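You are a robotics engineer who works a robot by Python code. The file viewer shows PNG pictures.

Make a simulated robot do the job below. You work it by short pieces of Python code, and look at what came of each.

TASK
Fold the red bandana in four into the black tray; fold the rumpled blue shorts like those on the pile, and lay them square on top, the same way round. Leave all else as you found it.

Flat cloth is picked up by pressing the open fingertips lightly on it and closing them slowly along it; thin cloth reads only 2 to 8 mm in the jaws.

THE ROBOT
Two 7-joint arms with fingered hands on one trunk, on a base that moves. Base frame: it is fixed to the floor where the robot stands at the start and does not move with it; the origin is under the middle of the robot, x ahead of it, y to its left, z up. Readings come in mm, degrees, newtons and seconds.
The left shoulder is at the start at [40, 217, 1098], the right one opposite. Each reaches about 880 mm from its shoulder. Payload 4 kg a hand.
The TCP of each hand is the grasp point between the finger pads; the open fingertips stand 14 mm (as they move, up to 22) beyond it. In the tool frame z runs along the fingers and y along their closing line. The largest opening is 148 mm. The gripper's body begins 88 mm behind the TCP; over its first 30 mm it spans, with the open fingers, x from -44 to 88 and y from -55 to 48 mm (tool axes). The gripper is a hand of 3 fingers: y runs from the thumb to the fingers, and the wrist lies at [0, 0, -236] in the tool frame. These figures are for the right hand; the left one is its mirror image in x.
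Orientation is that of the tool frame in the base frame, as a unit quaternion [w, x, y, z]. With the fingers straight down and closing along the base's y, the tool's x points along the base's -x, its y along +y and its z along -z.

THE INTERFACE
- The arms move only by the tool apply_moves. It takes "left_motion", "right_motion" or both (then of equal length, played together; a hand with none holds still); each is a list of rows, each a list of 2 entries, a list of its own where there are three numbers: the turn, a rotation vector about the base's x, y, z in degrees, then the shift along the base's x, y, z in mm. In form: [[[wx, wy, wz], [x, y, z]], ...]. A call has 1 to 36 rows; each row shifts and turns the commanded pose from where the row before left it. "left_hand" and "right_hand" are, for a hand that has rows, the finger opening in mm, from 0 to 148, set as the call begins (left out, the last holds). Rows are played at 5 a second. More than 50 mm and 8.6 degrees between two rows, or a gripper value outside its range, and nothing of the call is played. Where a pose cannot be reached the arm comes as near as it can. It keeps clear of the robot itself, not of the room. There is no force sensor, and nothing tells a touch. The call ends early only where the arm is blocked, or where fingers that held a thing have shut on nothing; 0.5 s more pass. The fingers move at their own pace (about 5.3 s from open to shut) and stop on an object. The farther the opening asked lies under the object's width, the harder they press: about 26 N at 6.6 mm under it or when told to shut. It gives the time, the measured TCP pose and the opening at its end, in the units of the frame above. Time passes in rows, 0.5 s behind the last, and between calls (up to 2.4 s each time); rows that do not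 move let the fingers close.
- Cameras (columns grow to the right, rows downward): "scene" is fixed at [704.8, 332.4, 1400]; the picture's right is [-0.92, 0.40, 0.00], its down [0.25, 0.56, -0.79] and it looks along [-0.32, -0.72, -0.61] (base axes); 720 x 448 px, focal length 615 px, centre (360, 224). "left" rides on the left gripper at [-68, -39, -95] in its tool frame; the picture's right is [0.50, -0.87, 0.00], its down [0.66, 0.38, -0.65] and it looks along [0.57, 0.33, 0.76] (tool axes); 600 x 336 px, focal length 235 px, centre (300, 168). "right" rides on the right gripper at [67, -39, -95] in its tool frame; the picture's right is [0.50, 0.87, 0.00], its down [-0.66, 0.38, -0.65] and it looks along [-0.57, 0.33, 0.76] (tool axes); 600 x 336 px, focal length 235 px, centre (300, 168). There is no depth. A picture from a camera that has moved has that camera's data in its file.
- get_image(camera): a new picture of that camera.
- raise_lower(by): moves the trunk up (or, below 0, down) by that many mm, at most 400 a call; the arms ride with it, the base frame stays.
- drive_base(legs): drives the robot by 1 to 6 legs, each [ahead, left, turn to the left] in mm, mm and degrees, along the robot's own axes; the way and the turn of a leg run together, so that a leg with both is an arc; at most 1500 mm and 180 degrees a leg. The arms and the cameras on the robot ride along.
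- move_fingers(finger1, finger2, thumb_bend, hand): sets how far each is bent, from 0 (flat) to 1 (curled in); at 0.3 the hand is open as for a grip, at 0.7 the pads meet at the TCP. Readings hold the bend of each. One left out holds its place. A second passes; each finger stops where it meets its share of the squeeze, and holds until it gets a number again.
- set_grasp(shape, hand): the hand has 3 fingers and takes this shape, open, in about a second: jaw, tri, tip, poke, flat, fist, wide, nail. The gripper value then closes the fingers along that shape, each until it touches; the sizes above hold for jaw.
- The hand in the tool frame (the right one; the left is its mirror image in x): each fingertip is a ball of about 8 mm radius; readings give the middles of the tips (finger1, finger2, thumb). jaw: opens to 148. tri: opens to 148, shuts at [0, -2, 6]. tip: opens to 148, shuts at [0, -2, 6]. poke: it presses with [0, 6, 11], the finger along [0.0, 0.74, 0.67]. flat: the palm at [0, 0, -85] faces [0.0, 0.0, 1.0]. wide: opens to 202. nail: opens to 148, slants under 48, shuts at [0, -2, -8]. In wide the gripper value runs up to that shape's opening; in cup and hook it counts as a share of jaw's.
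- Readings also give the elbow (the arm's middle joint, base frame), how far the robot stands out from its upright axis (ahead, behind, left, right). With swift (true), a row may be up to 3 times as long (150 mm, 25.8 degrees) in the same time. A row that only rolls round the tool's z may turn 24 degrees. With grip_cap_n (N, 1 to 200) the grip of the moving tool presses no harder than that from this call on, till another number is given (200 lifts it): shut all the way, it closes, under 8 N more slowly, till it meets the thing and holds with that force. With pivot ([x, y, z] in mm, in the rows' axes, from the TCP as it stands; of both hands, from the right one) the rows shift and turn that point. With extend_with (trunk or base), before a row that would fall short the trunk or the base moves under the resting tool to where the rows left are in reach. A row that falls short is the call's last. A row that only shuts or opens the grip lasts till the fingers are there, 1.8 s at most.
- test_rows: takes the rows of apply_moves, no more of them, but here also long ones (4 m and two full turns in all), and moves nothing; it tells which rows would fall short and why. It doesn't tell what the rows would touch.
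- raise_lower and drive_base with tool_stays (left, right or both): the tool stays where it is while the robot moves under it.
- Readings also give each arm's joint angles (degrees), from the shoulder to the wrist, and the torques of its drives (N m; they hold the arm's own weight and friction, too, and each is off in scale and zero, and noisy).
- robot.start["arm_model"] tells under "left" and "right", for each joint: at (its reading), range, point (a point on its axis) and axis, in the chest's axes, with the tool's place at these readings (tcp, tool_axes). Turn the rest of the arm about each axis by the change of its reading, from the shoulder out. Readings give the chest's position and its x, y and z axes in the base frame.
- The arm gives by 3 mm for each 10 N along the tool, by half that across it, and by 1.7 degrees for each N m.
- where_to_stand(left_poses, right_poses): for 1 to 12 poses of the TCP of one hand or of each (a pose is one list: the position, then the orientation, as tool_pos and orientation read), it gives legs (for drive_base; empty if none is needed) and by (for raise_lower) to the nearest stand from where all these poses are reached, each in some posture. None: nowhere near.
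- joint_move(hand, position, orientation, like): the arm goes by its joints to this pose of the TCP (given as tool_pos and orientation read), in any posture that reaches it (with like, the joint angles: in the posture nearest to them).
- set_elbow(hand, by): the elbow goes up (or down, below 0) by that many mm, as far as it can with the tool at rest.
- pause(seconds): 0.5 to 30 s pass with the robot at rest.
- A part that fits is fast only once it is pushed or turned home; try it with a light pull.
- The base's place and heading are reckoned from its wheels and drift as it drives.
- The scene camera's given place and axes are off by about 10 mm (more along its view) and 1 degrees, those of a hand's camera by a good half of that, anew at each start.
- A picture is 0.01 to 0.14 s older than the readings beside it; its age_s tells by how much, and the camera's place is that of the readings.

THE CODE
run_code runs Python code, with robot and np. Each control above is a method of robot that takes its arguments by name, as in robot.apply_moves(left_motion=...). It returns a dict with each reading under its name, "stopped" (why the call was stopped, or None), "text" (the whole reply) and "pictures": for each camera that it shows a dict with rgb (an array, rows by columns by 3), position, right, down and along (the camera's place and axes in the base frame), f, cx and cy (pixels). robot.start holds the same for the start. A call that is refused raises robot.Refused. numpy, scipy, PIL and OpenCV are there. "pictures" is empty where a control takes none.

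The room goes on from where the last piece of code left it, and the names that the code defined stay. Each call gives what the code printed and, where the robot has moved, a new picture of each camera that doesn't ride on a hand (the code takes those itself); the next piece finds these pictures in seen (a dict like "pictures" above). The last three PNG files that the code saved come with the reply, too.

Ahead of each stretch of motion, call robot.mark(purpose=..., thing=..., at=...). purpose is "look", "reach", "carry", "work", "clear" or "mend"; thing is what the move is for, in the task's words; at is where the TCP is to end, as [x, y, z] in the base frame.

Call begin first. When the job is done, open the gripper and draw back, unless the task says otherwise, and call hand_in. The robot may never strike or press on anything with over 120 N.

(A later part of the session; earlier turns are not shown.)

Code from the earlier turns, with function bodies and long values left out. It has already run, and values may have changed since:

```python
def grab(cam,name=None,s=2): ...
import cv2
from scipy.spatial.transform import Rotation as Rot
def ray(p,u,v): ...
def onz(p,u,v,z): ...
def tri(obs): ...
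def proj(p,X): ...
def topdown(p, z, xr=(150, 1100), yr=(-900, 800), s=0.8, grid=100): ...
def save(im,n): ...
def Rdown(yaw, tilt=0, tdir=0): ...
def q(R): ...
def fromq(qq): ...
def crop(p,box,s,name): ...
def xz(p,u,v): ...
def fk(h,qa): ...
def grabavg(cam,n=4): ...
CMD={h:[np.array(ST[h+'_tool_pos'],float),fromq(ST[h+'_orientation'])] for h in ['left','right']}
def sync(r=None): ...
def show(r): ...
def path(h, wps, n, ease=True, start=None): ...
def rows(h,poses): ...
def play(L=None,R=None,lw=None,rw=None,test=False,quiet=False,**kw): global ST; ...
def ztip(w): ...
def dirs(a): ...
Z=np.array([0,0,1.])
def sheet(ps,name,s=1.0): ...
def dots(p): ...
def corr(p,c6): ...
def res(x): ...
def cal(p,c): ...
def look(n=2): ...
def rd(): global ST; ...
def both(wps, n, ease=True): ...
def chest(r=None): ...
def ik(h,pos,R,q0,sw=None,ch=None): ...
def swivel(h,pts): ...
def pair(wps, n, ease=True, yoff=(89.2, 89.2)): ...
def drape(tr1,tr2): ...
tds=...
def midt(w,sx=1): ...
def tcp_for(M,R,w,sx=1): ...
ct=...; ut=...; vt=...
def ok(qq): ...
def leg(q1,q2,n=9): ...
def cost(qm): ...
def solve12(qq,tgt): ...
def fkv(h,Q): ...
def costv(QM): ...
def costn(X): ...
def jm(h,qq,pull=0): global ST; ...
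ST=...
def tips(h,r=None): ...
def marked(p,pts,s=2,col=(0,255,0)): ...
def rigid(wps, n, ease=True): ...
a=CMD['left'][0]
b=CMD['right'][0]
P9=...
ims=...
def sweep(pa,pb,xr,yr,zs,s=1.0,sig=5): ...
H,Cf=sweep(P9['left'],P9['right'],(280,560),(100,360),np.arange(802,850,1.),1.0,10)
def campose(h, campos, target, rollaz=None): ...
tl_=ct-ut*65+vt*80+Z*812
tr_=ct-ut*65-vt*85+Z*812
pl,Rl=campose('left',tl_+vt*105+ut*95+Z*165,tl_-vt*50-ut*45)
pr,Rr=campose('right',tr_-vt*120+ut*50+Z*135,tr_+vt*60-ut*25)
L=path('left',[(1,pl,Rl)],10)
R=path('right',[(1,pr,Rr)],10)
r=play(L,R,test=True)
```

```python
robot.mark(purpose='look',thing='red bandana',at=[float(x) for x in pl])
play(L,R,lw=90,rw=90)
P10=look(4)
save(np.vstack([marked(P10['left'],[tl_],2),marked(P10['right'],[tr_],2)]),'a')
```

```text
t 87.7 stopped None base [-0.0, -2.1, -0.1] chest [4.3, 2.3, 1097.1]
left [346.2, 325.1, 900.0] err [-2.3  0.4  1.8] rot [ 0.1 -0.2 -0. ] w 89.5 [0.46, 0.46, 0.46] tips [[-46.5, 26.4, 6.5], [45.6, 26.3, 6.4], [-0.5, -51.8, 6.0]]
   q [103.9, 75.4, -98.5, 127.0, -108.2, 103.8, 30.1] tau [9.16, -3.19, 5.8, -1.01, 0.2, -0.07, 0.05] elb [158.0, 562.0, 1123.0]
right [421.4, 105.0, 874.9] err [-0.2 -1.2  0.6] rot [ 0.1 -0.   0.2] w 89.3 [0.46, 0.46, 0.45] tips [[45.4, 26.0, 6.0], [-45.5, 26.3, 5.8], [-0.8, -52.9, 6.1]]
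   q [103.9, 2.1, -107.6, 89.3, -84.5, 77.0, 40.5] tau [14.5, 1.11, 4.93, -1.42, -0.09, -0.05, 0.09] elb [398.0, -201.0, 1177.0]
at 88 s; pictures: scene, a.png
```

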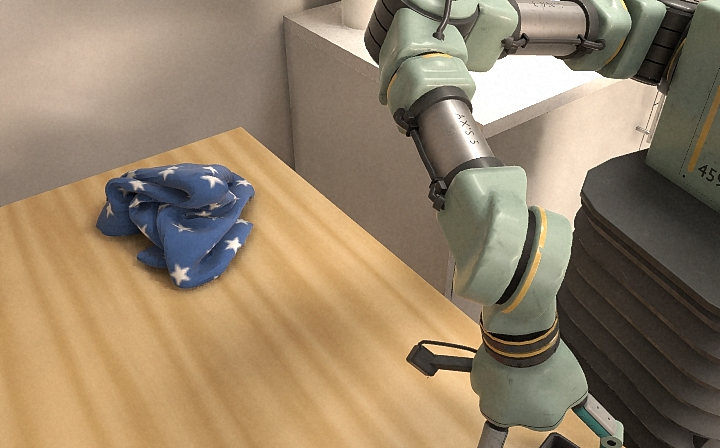

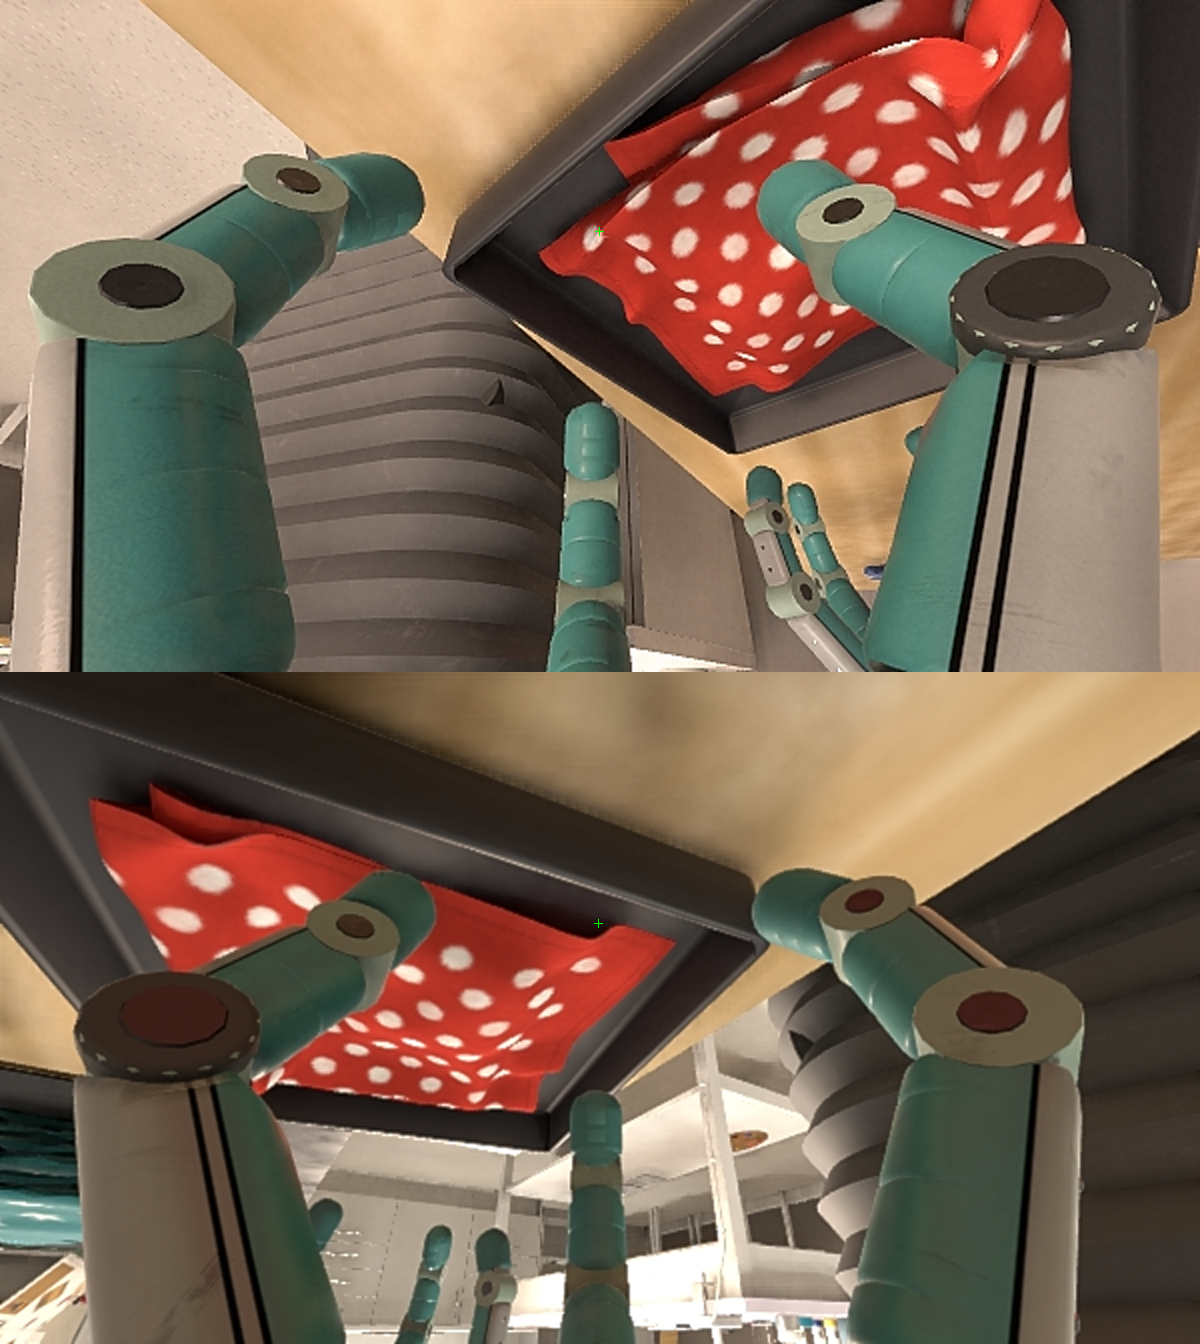

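```python
def tr_uv(X): X=np.array(X)-ct;return np.array([X@ut,X@vt,X[2]]).round(0)
for nm,(u,v) in {'bot end':(607,143),'bot end2':(628,182),'top end':(540,255),'top R':(714,393),'spine L':(1040,0)}.items(): print(nm,tr_uv(onz(P10['left'],u/2,v/2,808)))
for nm,(u,v) in {'top R':(678,940),'spine R':(91,799),'inner spine R':(152,783)}.items(): print(nm,tr_uv(onz(P10['right'],u/2,(v-672)/2,810)))
X,e=tri([(P10['left'],790/2,384/2),(P10['right'],592/2,(938-672)/2)]);print('hump',tr_uv(X),e)
crop(P10['left'],(250,0,550,210),5,'a');crop(P10['right'],(20,30,380,240),4,'b')
```

```text
bot end [-37. 108. 808.]
bot end2 [-41.  89. 808.]
top end [-98.  86. 808.]
top R [-101.  -81.  808.]
spine L [ 93.  56. 808.]
top R [-101.  -87.  810.]
spine R [ 98. -72. 810.]
inner spine R [ 79. -85. 810.]
hump [-57. -87. 820.] [5.5, 5.5]
at 88 s; pictures: a.png, b.png
```

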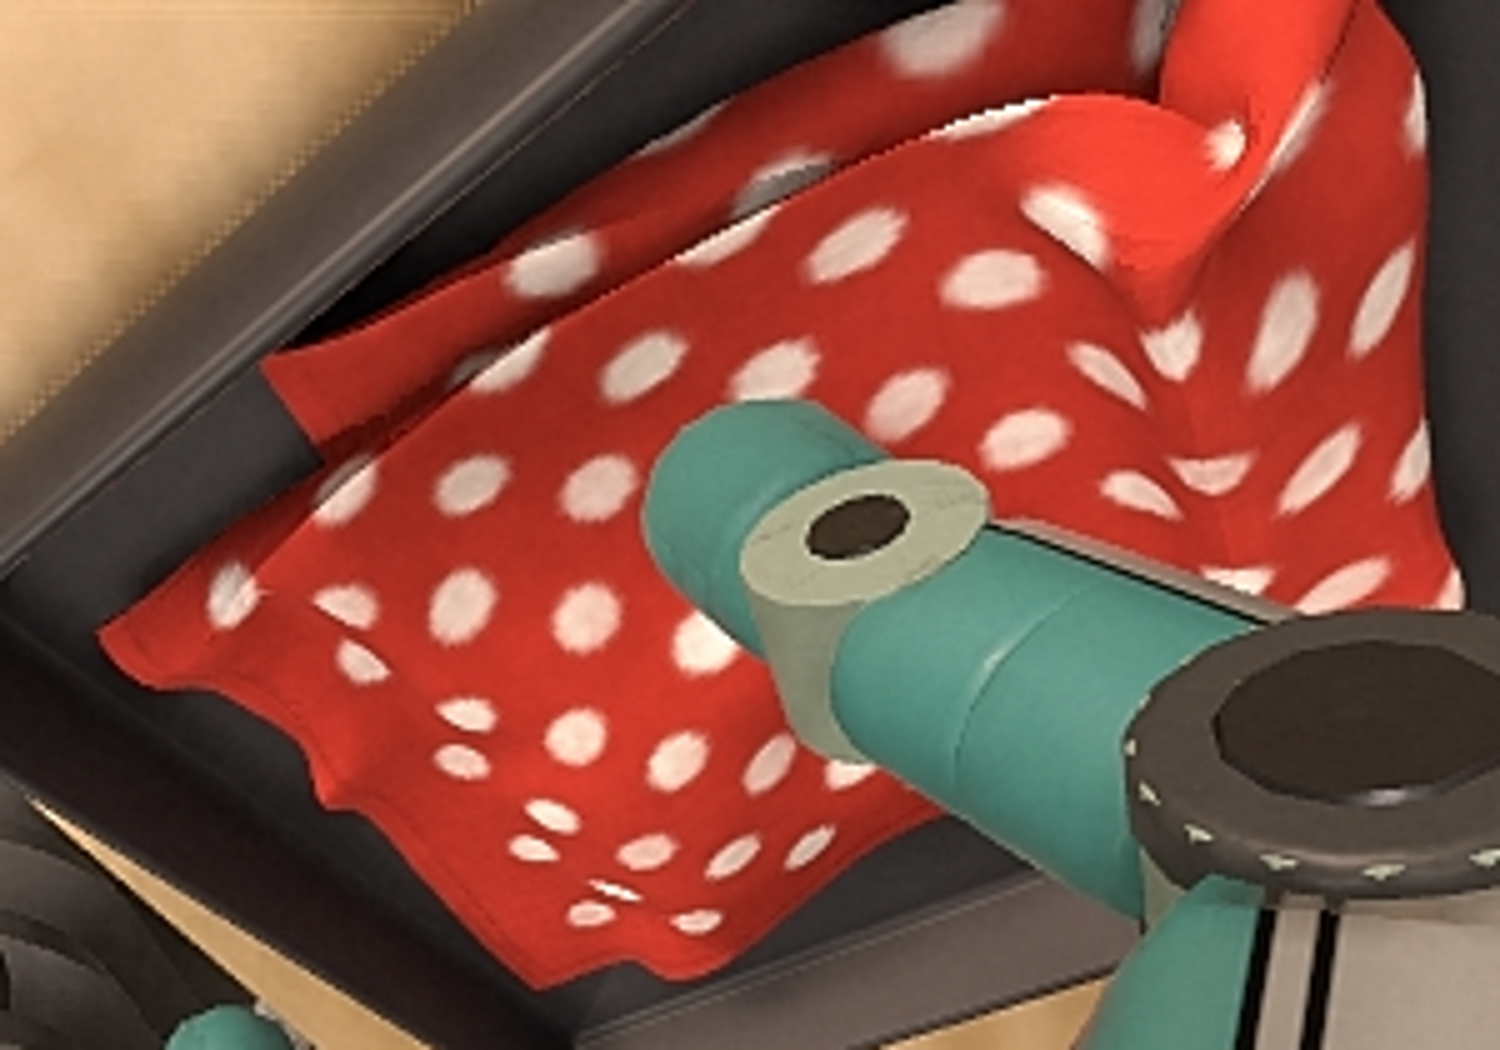

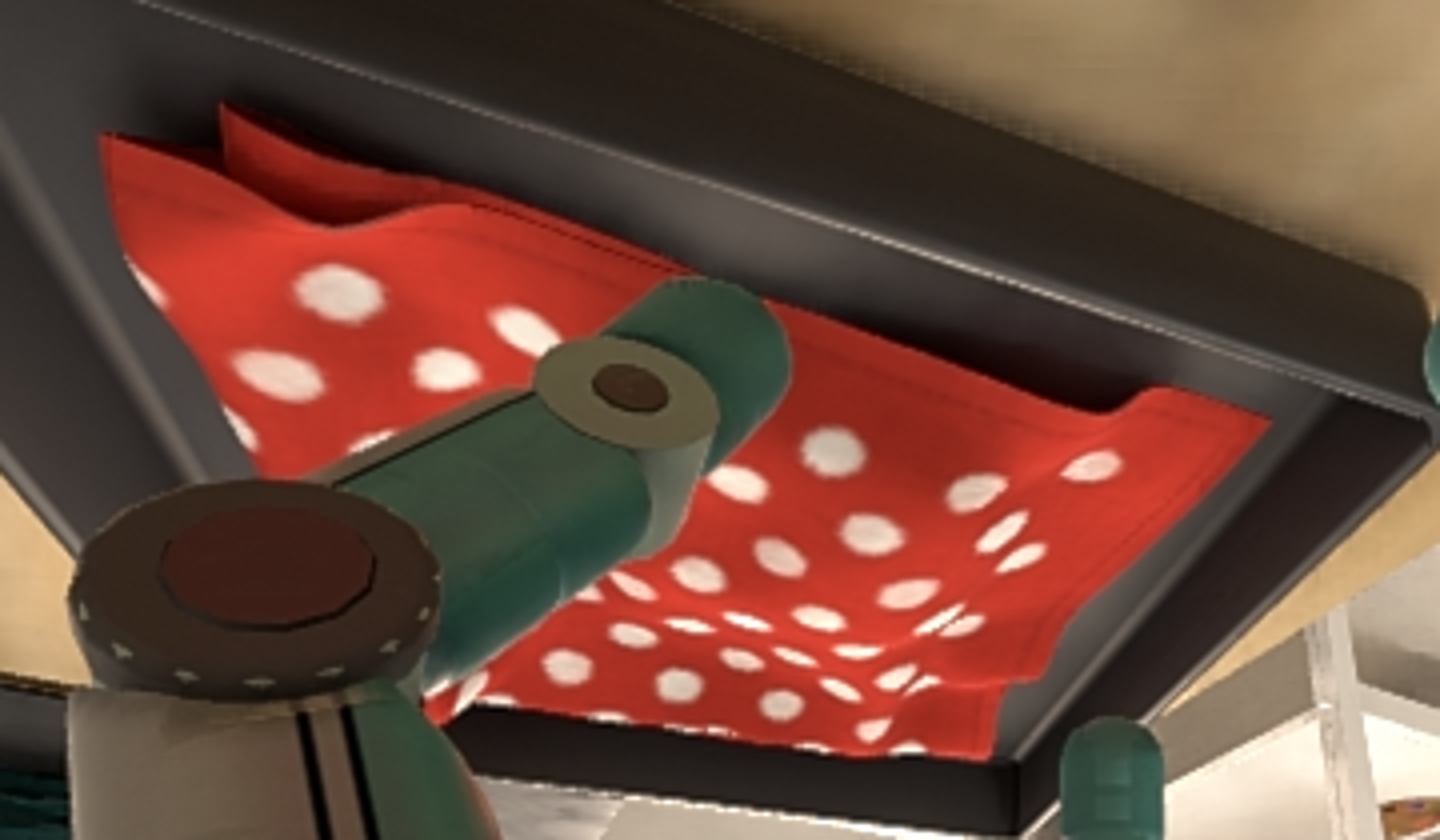

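```python
def tdf(p,z,o,az,ur,vr,s=2,grid=20):
    u,v=dirs(az);W=int((vr[1]-vr[0])*s);H=int((ur[1]-ur[0])*s)
    cc,rr=np.meshgrid(np.arange(W),np.arange(H))
    X=np.array([o[0],o[1],z])+(ur[1]-rr/s)[...,None]*u+(vr[1]-cc/s)[...,None]*v
    uv,d=proj(p,X);uv[d<=1]=-100
    im=cv2.remap(p['rgb'],uv[...,0].astype(np.float32),uv[...,1].astype(np.float32),cv2.INTER_CUBIC)
    if grid:
        ov=im.copy();us=range(int(np.ceil(ur[0]/grid))*grid,int(ur[1])+1,grid);vs=range(int(np.ceil(vr[0]/grid))*grid,int(vr[1])+1,grid)
        for x in us: r=int((ur[1]-x)*s);cv2.line(ov,(0,r),(W,r),(0,255,0),1)
        for y in vs: c=int((vr[1]-y)*s);cv2.line(ov,(c,0),(c,H),(0,255,0),1)
        im=cv2.addWeighted(ov,0.3,im,0.7,0)
        for x in us: cv2.putText(im,str(x),(2,int((ur[1]-x)*s)-2),0,0.38,(255,255,0),1,cv2.LINE_AA)
        for y in vs: cv2.putText(im,str(y),(int((vr[1]-y)*s)+2,12),0,0.38,(255,255,0),1,cv2.LINE_AA)
    return im
ims=[tdf(p,z,ct,23.5,(-140,60),(-140,140),2.7) for z in (808,834) for p in (P10['left'],P10['right'])]
save(np.vstack([np.hstack(ims[:2]),np.hstack(ims[2:])]),'a')
RLt=Rdown(143.5,22,-66.5);RRt=Rdown(83.5,22,113.5)
def T_(u,v,z): return ct+ut*u+vt*v+Z*z
def tp(u,z,w=0,vl=72,vr=-73): return tcp_for(T_(u,vl,z),RLt,w,-1),tcp_for(T_(u,vr,z),RRt,w,1)
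def tpath(wps,n,w=0,ease=True,**k):
    return path('left',[(t,tp(u,z,w,**k)[0],RLt) for t,u,z in wps],n,ease),path('right',[(t,tp(u,z,w,**k)[1],RRt) for t,u,z in wps],n,ease)
L,R=tpath([(0.3,-59,830),(0.45,0,950),(0.6,-95,1170),(0.8,100,980),(1,-55,830)],36,ease=False)
r=play(L,R,test=True)
```

```text
left_motion 36 max step 60.4 4.0
right_motion 36 max step 60.4 2.2
every row is in reach
left fingertips at the last pose, as now bent (base frame): [[294.0, 278.0, 823.0], [365.0, 228.0, 853.0], [377.0, 314.0, 823.0]]
right fingertips at the last pose, as now bent (base frame): [[371.0, 105.0, 822.0], [383.0, 190.0, 852.0], [455.0, 142.0, 822.0]]
at 88 s; pictures: scene, a.png
```

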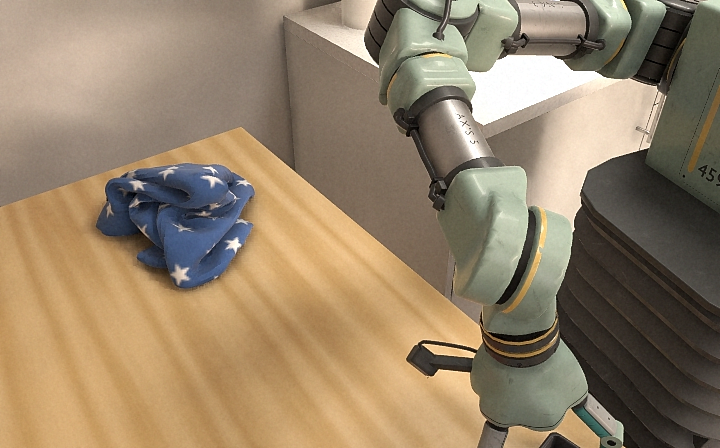

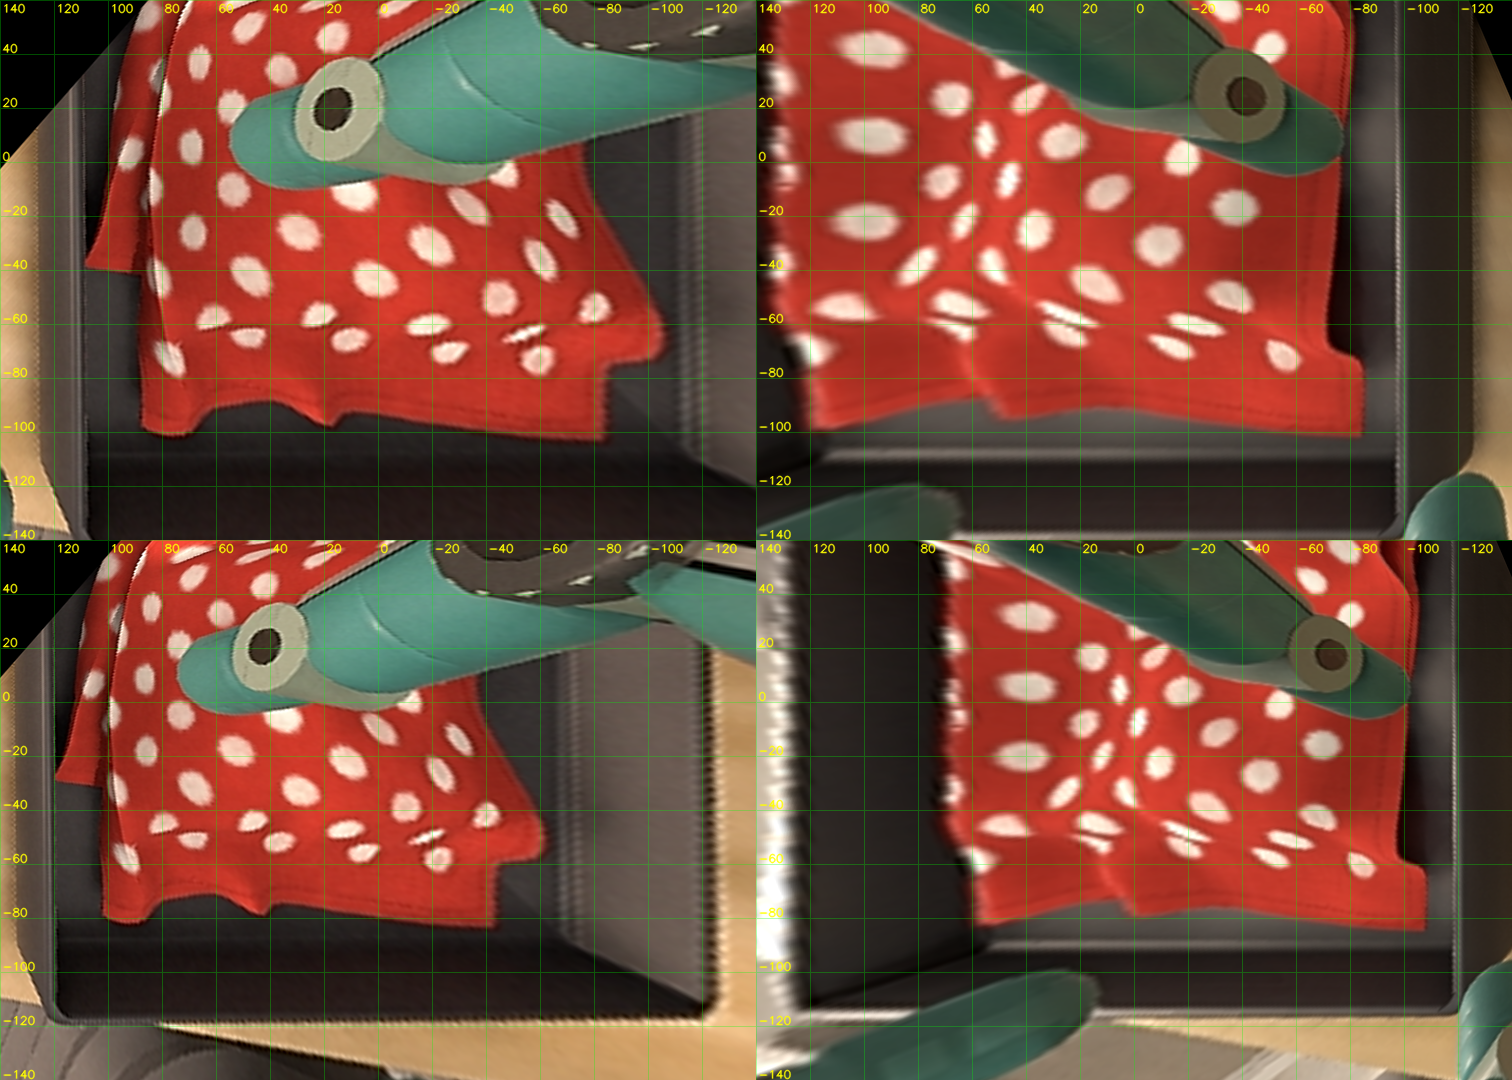

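```python
kw=dict(vl=73,vr=-70)
pl,pr=tp(-59,826,46,**kw)
L=path('left',[(0.65,pl+Z*45+ut*4,RLt),(1,pl,RLt)],16);R=path('right',[(0.65,pr+Z*40+ut*4,RRt),(1,pr,RRt)],16)
r=play(L,R,test=True)
if 'every row' in r['text']:
    robot.mark(purpose='mend',thing='red bandana',at=[float(x) for x in pl])
    play(L,R,lw=46,rw=46)
    for h in CMD: print([tr_uv(t) for t in tips(h)])
    P11=look(2);pts=[[t[0],t[1],808] for h in ('left','right') for t in tips(h)[[0,2]]]
    save(np.vstack([marked(P11['left'],pts),marked(P11['right'],pts)]),'a')
```

```text
left_motion 16 max step 9.1 5.3
right_motion 16 max step 8.6 2.9
every row is in reach
left fingertips at the last pose, as now bent (base frame): [[294.0, 268.0, 823.0], [365.0, 218.0, 853.0], [377.0, 303.0, 823.0]]
right fingertips at the last pose, as now bent (base frame): [[362.0, 116.0, 822.0], [374.0, 201.0, 852.0], [445.0, 153.0, 822.0]]
t 91.8 stopped None base [-0.0, -2.1, -0.1] chest [4.2, 2.3, 1098.4]
left [344.3, 265.1, 839.0] err [-2.3  0.8  1.6] rot [0.  0.3 0. ] w 47.1 [0.58, 0.58, 0.57] tips [[-27.2, 14.9, 5.0], [26.0, 14.8, 4.8], [-0.2, -31.4, 6.0]]
   q [87.9, 78.4, -97.0, 138.1, -114.9, 73.7, 92.3] tau [8.26, 0.08, 5.04, -0.24, 0.04, -0.14, 0.02] elb [143.0, 568.0, 1092.0]
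right [394.3, 154.4, 838.1] err [ 0.3 -1.   0.7] rot [0.  0.1 0.1] w 45.8 [0.58, 0.58, 0.57] tips [[26.2, 16.0, 6.0], [-26.8, 14.7, 6.1], [-0.1, -31.2, 6.0]]
   q [97.3, 1.3, -106.6, 94.9, -90.6, 61.9, 76.7] tau [14.01, -0.29, 5.44, -1.03, -0.13, -0.18, 0.08] elb [404.0, -196.0, 1137.0]
[array([-87.,  76., 828.]), array([-61.,  33., 846.]), array([-34.,  75., 827.])]
[array([-86., -70., 827.]), array([-58., -28., 844.]), array([-32., -71., 827.])]
at 92 s; pictures: scene, a.png
```

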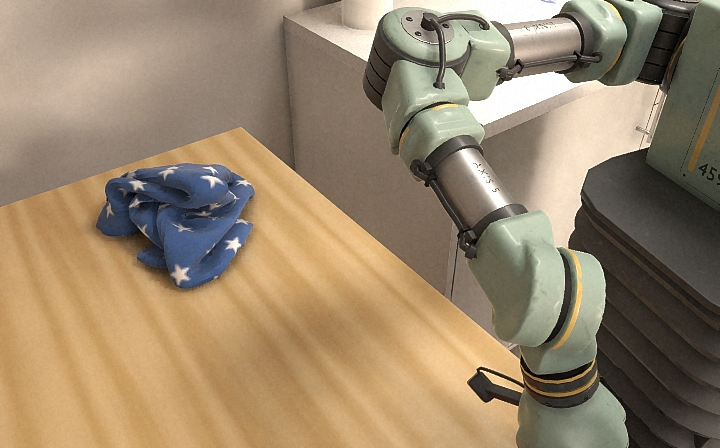

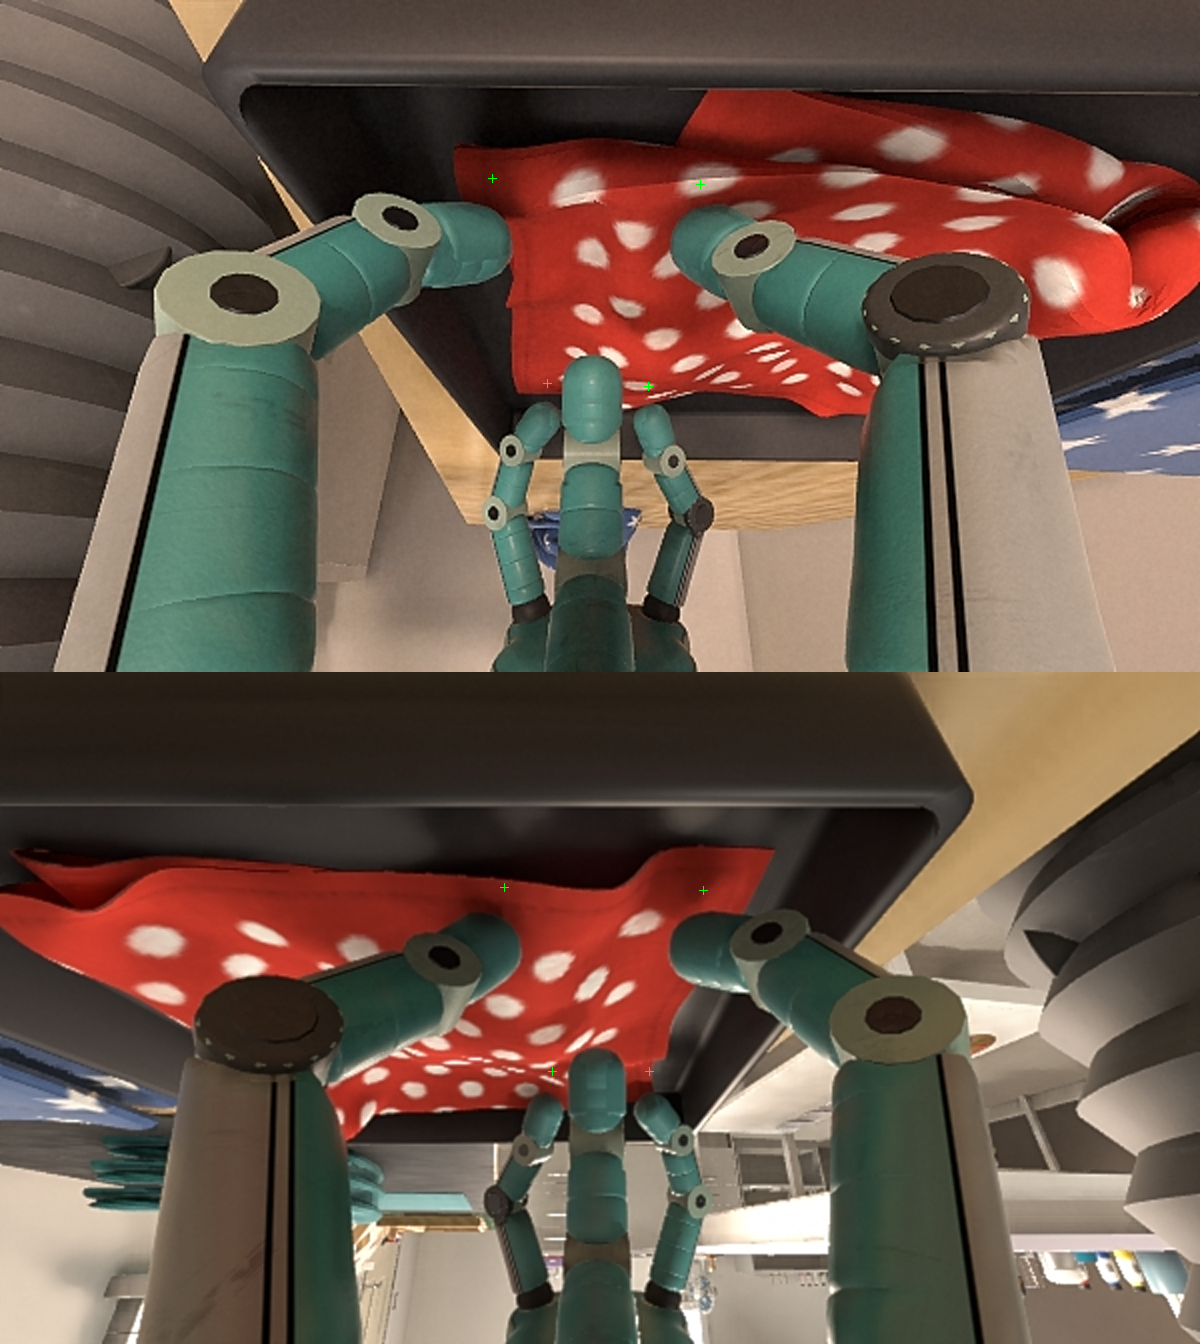

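```python
kw=dict(vl=70,vr=-68)
for z,n in ((814,3),(811,2)):
    pl,pr=tp(-57.5,z,46,**kw)
    L=path('left',[(1,pl)],n);R=path('right',[(1,pr)],n)
    play(L+[L[-1]],R+[R[-1]],quiet=True)
    print(z,[(round(ST[h+'_tool_pos'][2]-CMD[h][0][2],1),ST[h+'_joint torques'][:4],tips(h)[:,2].round(1)) for h in CMD])
```

```text
814 [(np.float64(1.9), [8.67, -0.41, 4.74, -0.12], array([816.7, 834. , 815.4])), (np.float64(1.8), [13.47, -0.71, 4.26, -0.6], array([816.4, 832.9, 815.1]))]
811 [(np.float64(3.8), [6.26, 0.06, 2.84, -0.46], array([815.1, 832.9, 816.7])), (np.float64(4.0), [12.03, -0.37, 2.54, -0.41], array([814.9, 832.2, 814.4]))]
at 95 s; pictures: scene
```

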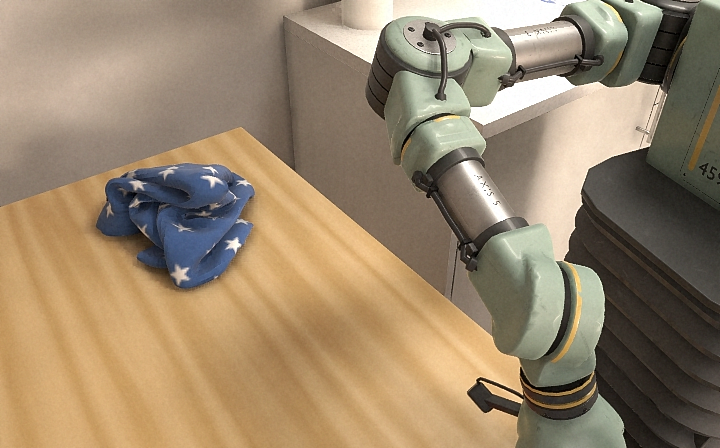

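```python
ws=[max(0,46-5.6*(i+2)) for i in range(11)]
kw=dict(vl=69,vr=-67)
play([(tp(-57.5,812,w,**kw)[0],RLt) for w in ws],[(tp(-57.5,812,w,**kw)[1],RRt) for w in ws],lw=0,rw=0)
P11=look(2)
kw=dict(vl=67.5,vr=-65.5)
L,R=tpath([(1,-45,890)],7,**kw)
play(L,R)
P12=look(2);sheet([P11['left'],P11['right'],P12['left'],P12['right']],'a',1.3)
```

```text
t 97.8 stopped None base [-0.0, -2.1, -0.1] chest [3.5, 2.1, 1098.4]
left [343.3, 272.5, 819.6] err [-2.   1.5  0.5] rot [0.1 0.1 0.1] w 0.0 [0.79, 0.75, 0.94] tips [[18.9, 8.2, -4.8], [4.7, -12.9, 0.2], [0.5, 10.5, -1.1]]
   q [84.8, 79.1, -98.1, 136.9, -116.7, 70.7, 91.5] tau [8.54, -0.03, 4.99, 0.52, -0.04, -0.11, 0.05] elb [137.0, 570.0, 1086.0]
right [398.9, 149.3, 822.8] err [0.5 0.3 3.7] rot [ 0.3 -0.   0.2] w 0.0 [0.71, 0.69, 0.7] tips [[1.5, 8.4, 4.1], [-8.4, 5.7, 6.0], [-0.4, -7.8, 5.8]]
   q [95.6, 1.9, -107.7, 94.4, -91.5, 60.7, 75.9] tau [12.26, 0.44, 2.32, -0.67, -0.43, 0.43, 0.08] elb [405.0, -200.0, 1126.0]
t 100.0 stopped None base [-0.0, -2.1, -0.1] chest [4.3, 2.3, 1097.2]
left [356.2, 275.4, 898.2] err [-1.2  0.8  1.1] rot [0.1 0.1 0.1] w 0.0 [0.76, 0.71, 0.7] tips [[11.4, 5.4, -1.3], [10.1, -10.4, 3.9], [-0.1, 0.1, 4.1]]
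   q [98.4, 78.8, -94.4, 135.5, -106.3, 83.0, 85.7] tau [9.06, -2.84, 5.43, -1.14, 0.08, -0.12, 0.02] elb [139.0, 569.0, 1110.0]
right [409.9, 154.9, 897.1] err [ 0.6 -0.4  0. ] rot [0.  0.1 0.1] w 0.0 [0.72, 0.69, 0.7] tips [[1.5, 8.4, 4.1], [-8.4, 5.7, 6.0], [-0.4, -7.8, 5.8]]
   q [103.1, 1.7, -103.3, 91.8, -84.1, 67.6, 70.4] tau [14.96, 0.9, 5.59, -1.5, 0.01, -0.09, 0.03] elb [398.0, -198.0, 1174.0]
at 102 s; pictures: scene, a.png
```

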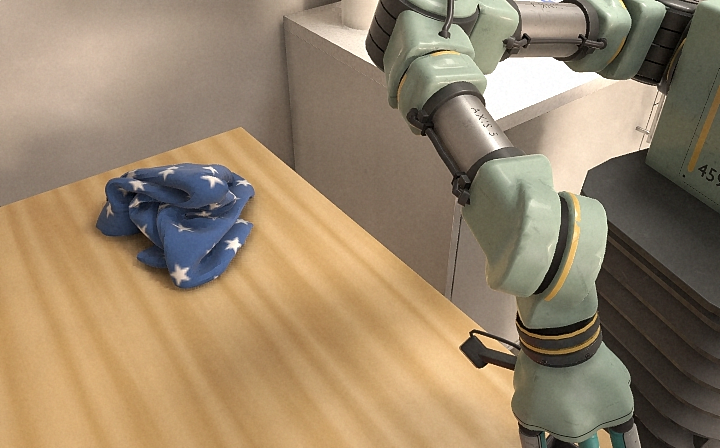

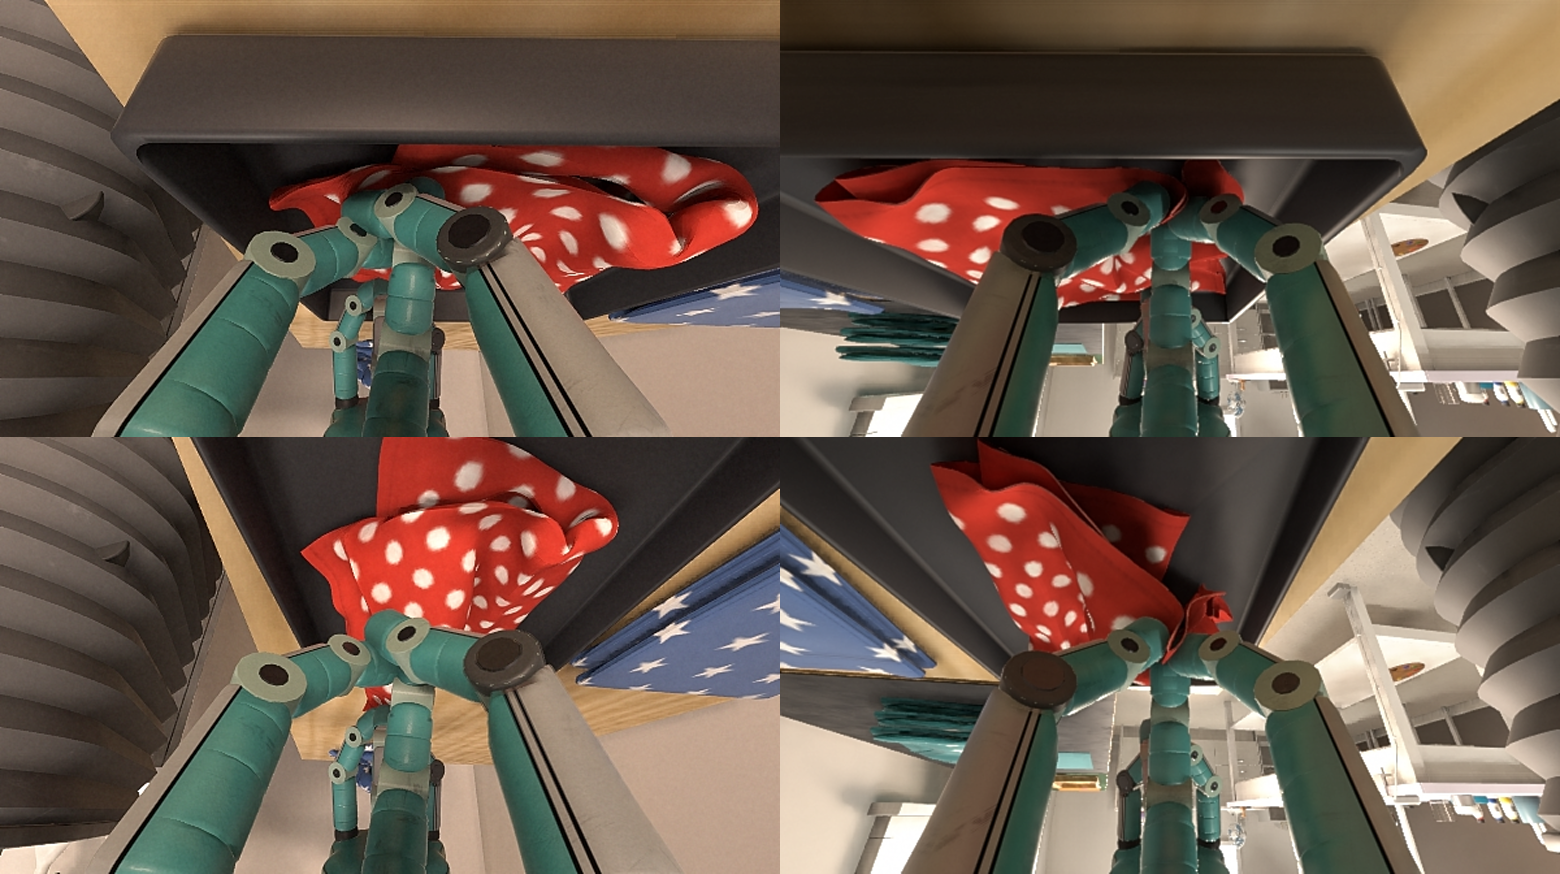

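```python
play([tuple(CMD['left'])]*10,None,lw=70)
P12=look(3)
save(np.vstack([marked(P12['left'],[ct],2),marked(P12['right'],[ct],2)]),'a')
for z in (808,820,830,840,850): print(z,tr_uv(onz(P12['left'],233,87,z)))
```

```text
t 104.6 stopped None base [-0.0, -2.1, -0.1] chest [4.3, 2.3, 1097.2]
left [355.9, 275.9, 897.7] err [-1.5  1.3  0.6] rot [0.1 0.1 0.1] w 69.3 [0.51, 0.51, 0.51] tips [[-37.0, 22.0, 5.5], [38.0, 20.8, 5.6], [0.0, -43.2, 5.9]]
   q [98.3, 79.0, -94.4, 135.5, -106.3, 82.9, 85.6] tau [8.64, -2.36, 5.25, -0.94, 0.04, -0.19, 0.0] elb [139.0, 569.0, 1110.0]
right [409.8, 154.8, 897.0] err [ 0.5 -0.5 -0.1] rot [0.  0.1 0.1] w 0.0 [0.72, 0.69, 0.7] tips [[1.5, 8.4, 4.1], [-8.4, 5.7, 6.0], [-0.4, -7.8, 5.8]]
   q [103.1, 1.8, -103.4, 91.8, -84.1, 67.6, 70.4] tau [14.53, 0.69, 5.52, -1.4, -0.01, -0.1, 0.04] elb [398.0, -198.0, 1174.0]
808 [-101.   25.  808.]
820 [-96.  37. 820.]
830 [-92.  46. 830.]
840 [-89.  56. 840.]
850 [-85.  66. 850.]
at 105 s; pictures: scene, a.png
```

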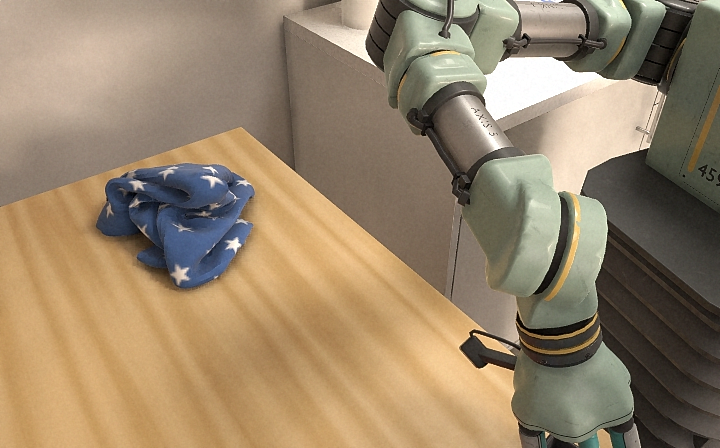

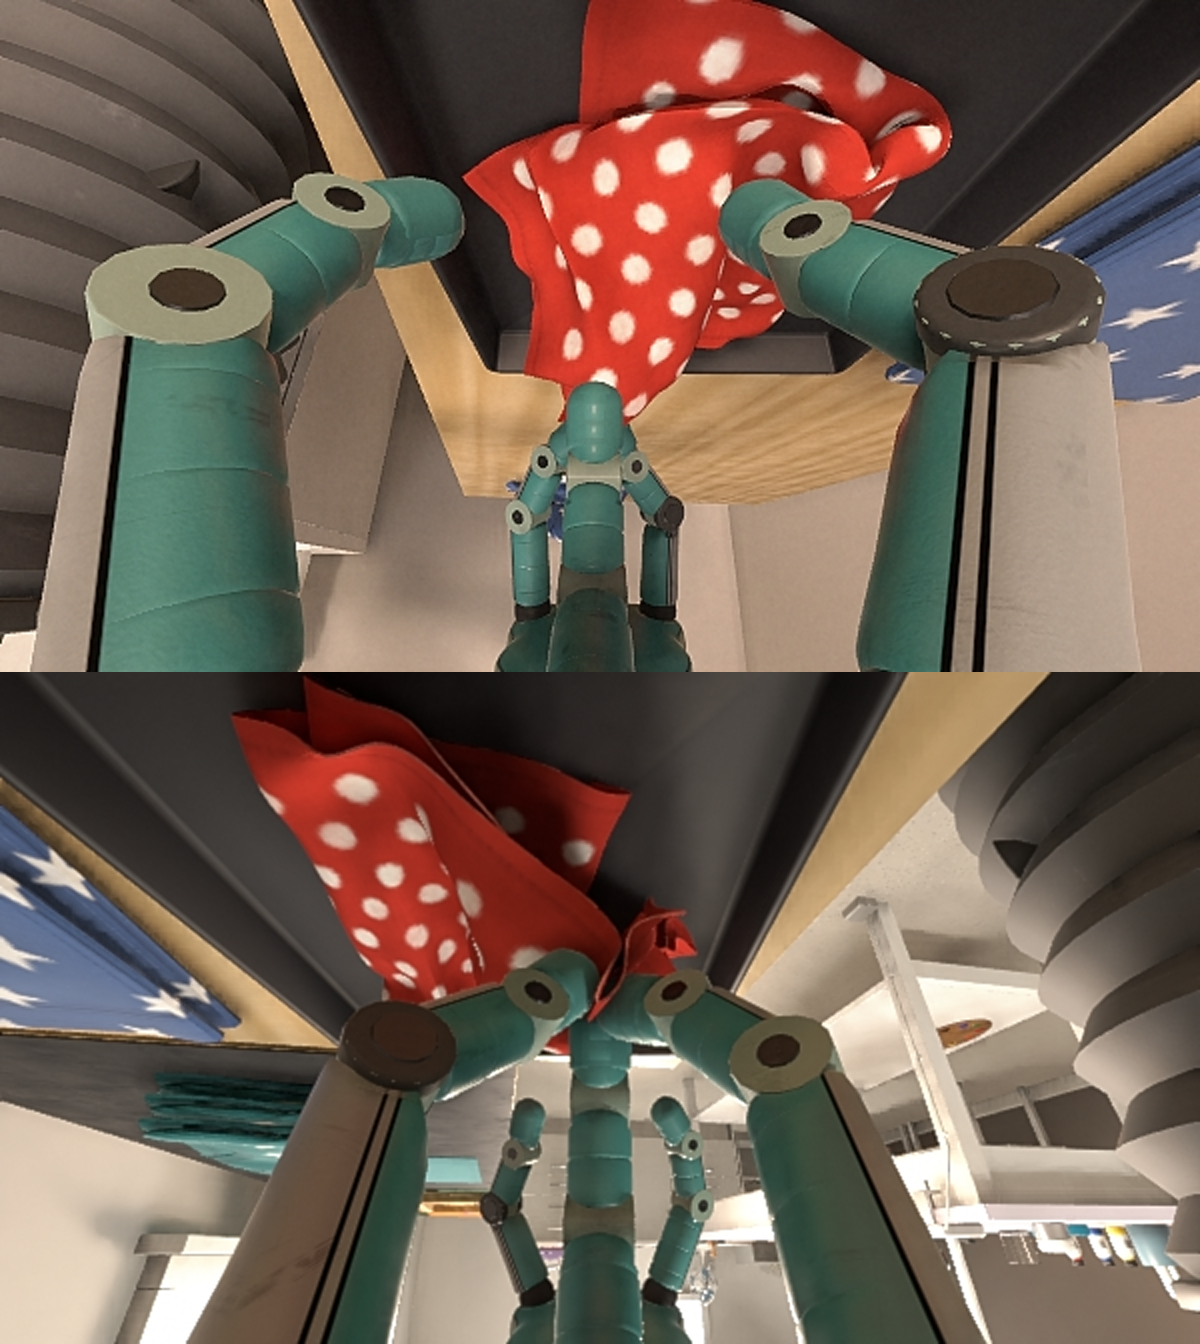

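```python
for uv in ((347.5,139),(343,120),(324,113)):
    X,e=tri([(P12['left'],232,88),(P12['right'],*uv)]);print(tr_uv(X),e)
print('bottom R corner',tr_uv(onz(P12['right'],315,60,808)),'spine',tr_uv(onz(P12['right'],116,21,810)),tr_uv(onz(P12['right'],152,3,810)))
crop(P12['right'],(270,80,390,180),8,'b')
save(np.hstack([tdf(P12['left'],z,ct,23.5,(-140,120),(-120,140),2.8) for z in (809,825)]),'a')
```

```text
[-97.  31. 814.] [1.9, 1.9]
[-97.  19. 801.] [7.2, 7.2]
[-87.  16. 797.] [17.7, 17.7]
bottom R corner [-55. -61. 808.] spine [ 67. -89. 810.] [ 40. -99. 810.]
at 105 s; pictures: b.png, a.png
```

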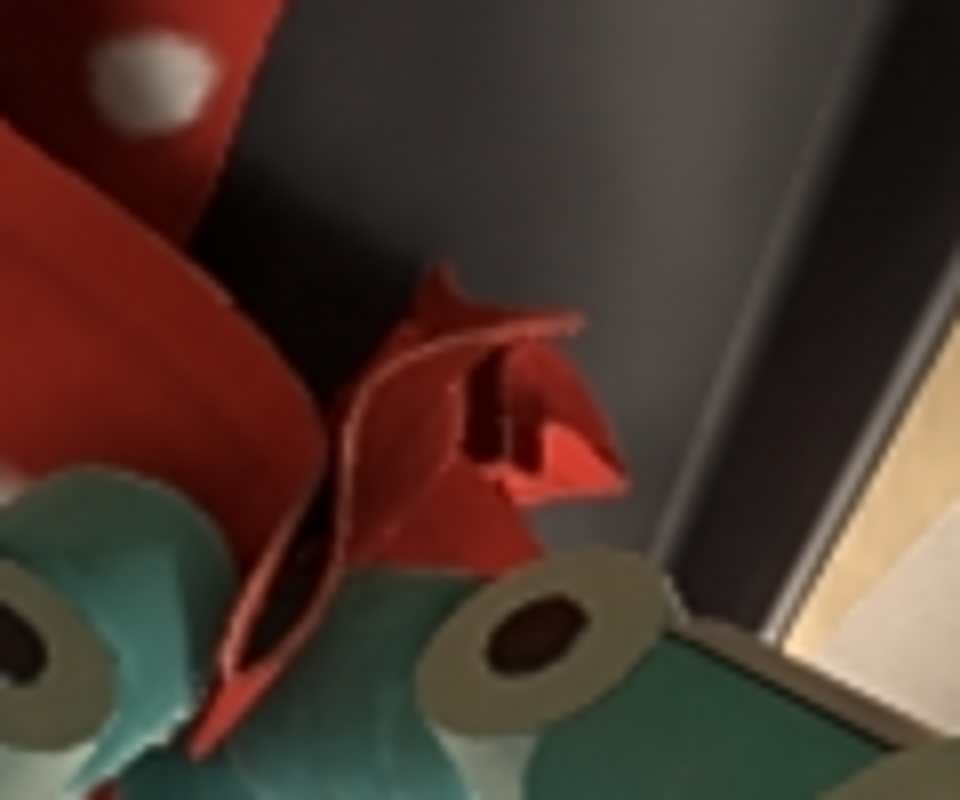

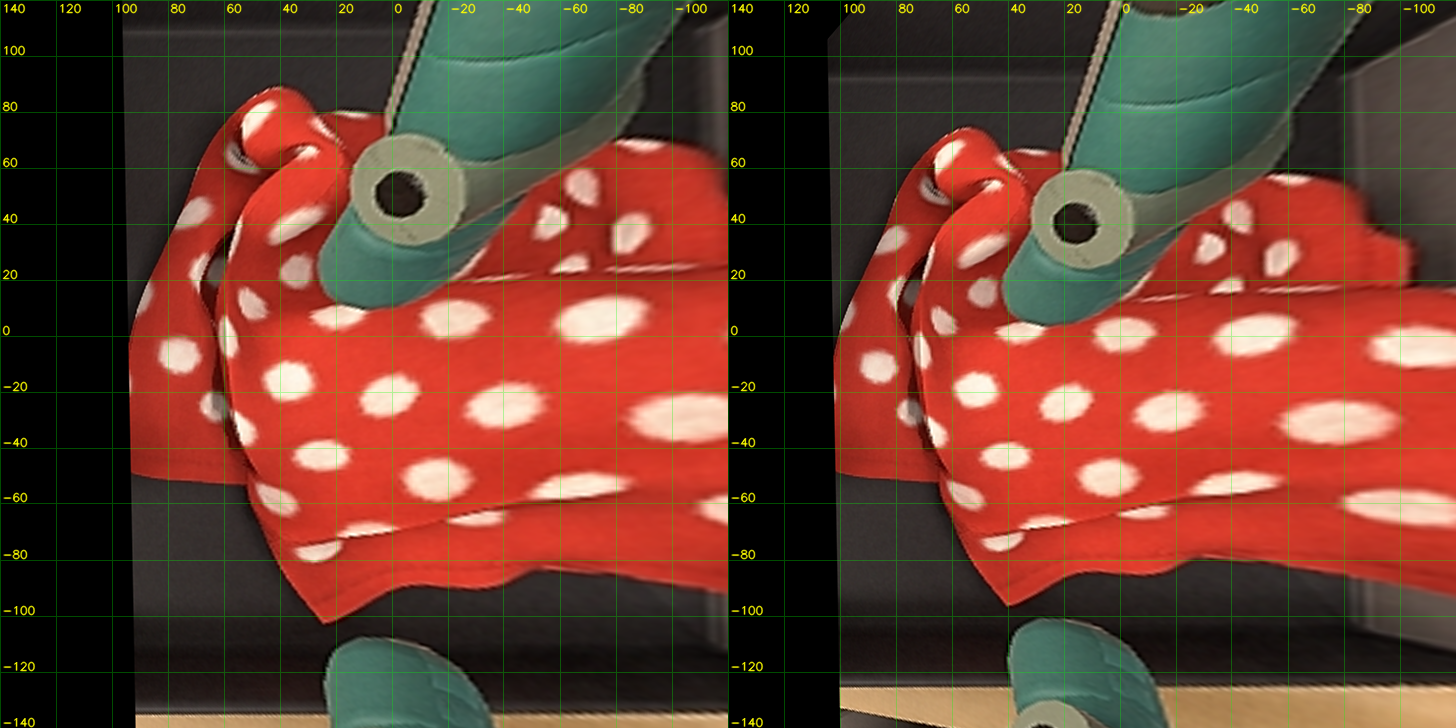

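```python
pl=tcp_for(T_(-66,25,836),RLt,36,-1);pr=tcp_for(T_(-42,-76,872),RRt,0,1)
L=path('left',[(0.6,pl+Z*22+vt*8),(1,pl)],9);R=path('right',[(1,pr)],9)
r=play(L,R,test=True)
if 'every row' in r['text']:
    robot.mark(purpose='mend',thing='red bandana',at=[float(x) for x in pl])
    play(L,R,lw=36)
    print([tr_uv(t) for t in tips('left')])
    P13=look(2);pts=[[t[0],t[1],808] for h in ('left',) for t in tips(h)[[0,2]]]
    save(np.vstack([marked(P13['left'],pts),marked(P13['right'],pts)]),'a')
```

```text
left_motion 9 max step 12.8 0.0
right_motion 9 max step 3.0 0.0
every row is in reach
left fingertips at the last pose, as now bent (base frame): [[315.0, 221.0, 834.0], [374.0, 182.0, 858.0], [384.0, 252.0, 834.0]]
right fingertips at the last pose, as now bent (base frame): [[408.0, 148.0, 877.0], [411.0, 157.0, 878.0], [423.0, 148.0, 873.0]]
t 106.9 stopped None base [-0.0, -2.1, -0.1] chest [4.5, 2.0, 1097.2]
left [356.6, 220.8, 847.8] err [-1.8  1.2  1.4] rot [-0.   0.2  0. ] w 33.8 [0.6, 0.6, 0.61] tips [[-22.0, 13.0, 6.0], [22.6, 12.5, 6.2], [-0.1, -25.5, 5.9]]
   q [89.3, 69.8, -96.3, 139.4, -118.1, 75.3, 102.7] tau [9.64, -1.06, 4.85, -0.44, -0.13, -0.31, 0.05] elb [194.0, 549.0, 1093.0]
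right [416.9, 147.2, 879.9] err [0.7 0.3 0.8] rot [0.  0.1 0.1] w 0.0 [0.72, 0.69, 0.7] tips [[1.5, 8.4, 4.1], [-8.4, 5.7, 6.0], [-0.4, -7.8, 5.8]]
   q [101.4, 2.6, -104.6, 91.5, -85.0, 66.5, 69.4] tau [14.35, 0.85, 5.37, -1.49, -0.04, -0.09, 0.04] elb [400.0, -204.0, 1163.0]
[array([-89.,  26., 838.]), array([-67.,  -9., 852.]), array([-45.,  27., 837.])]
at 107 s; pictures: scene, a.png
```

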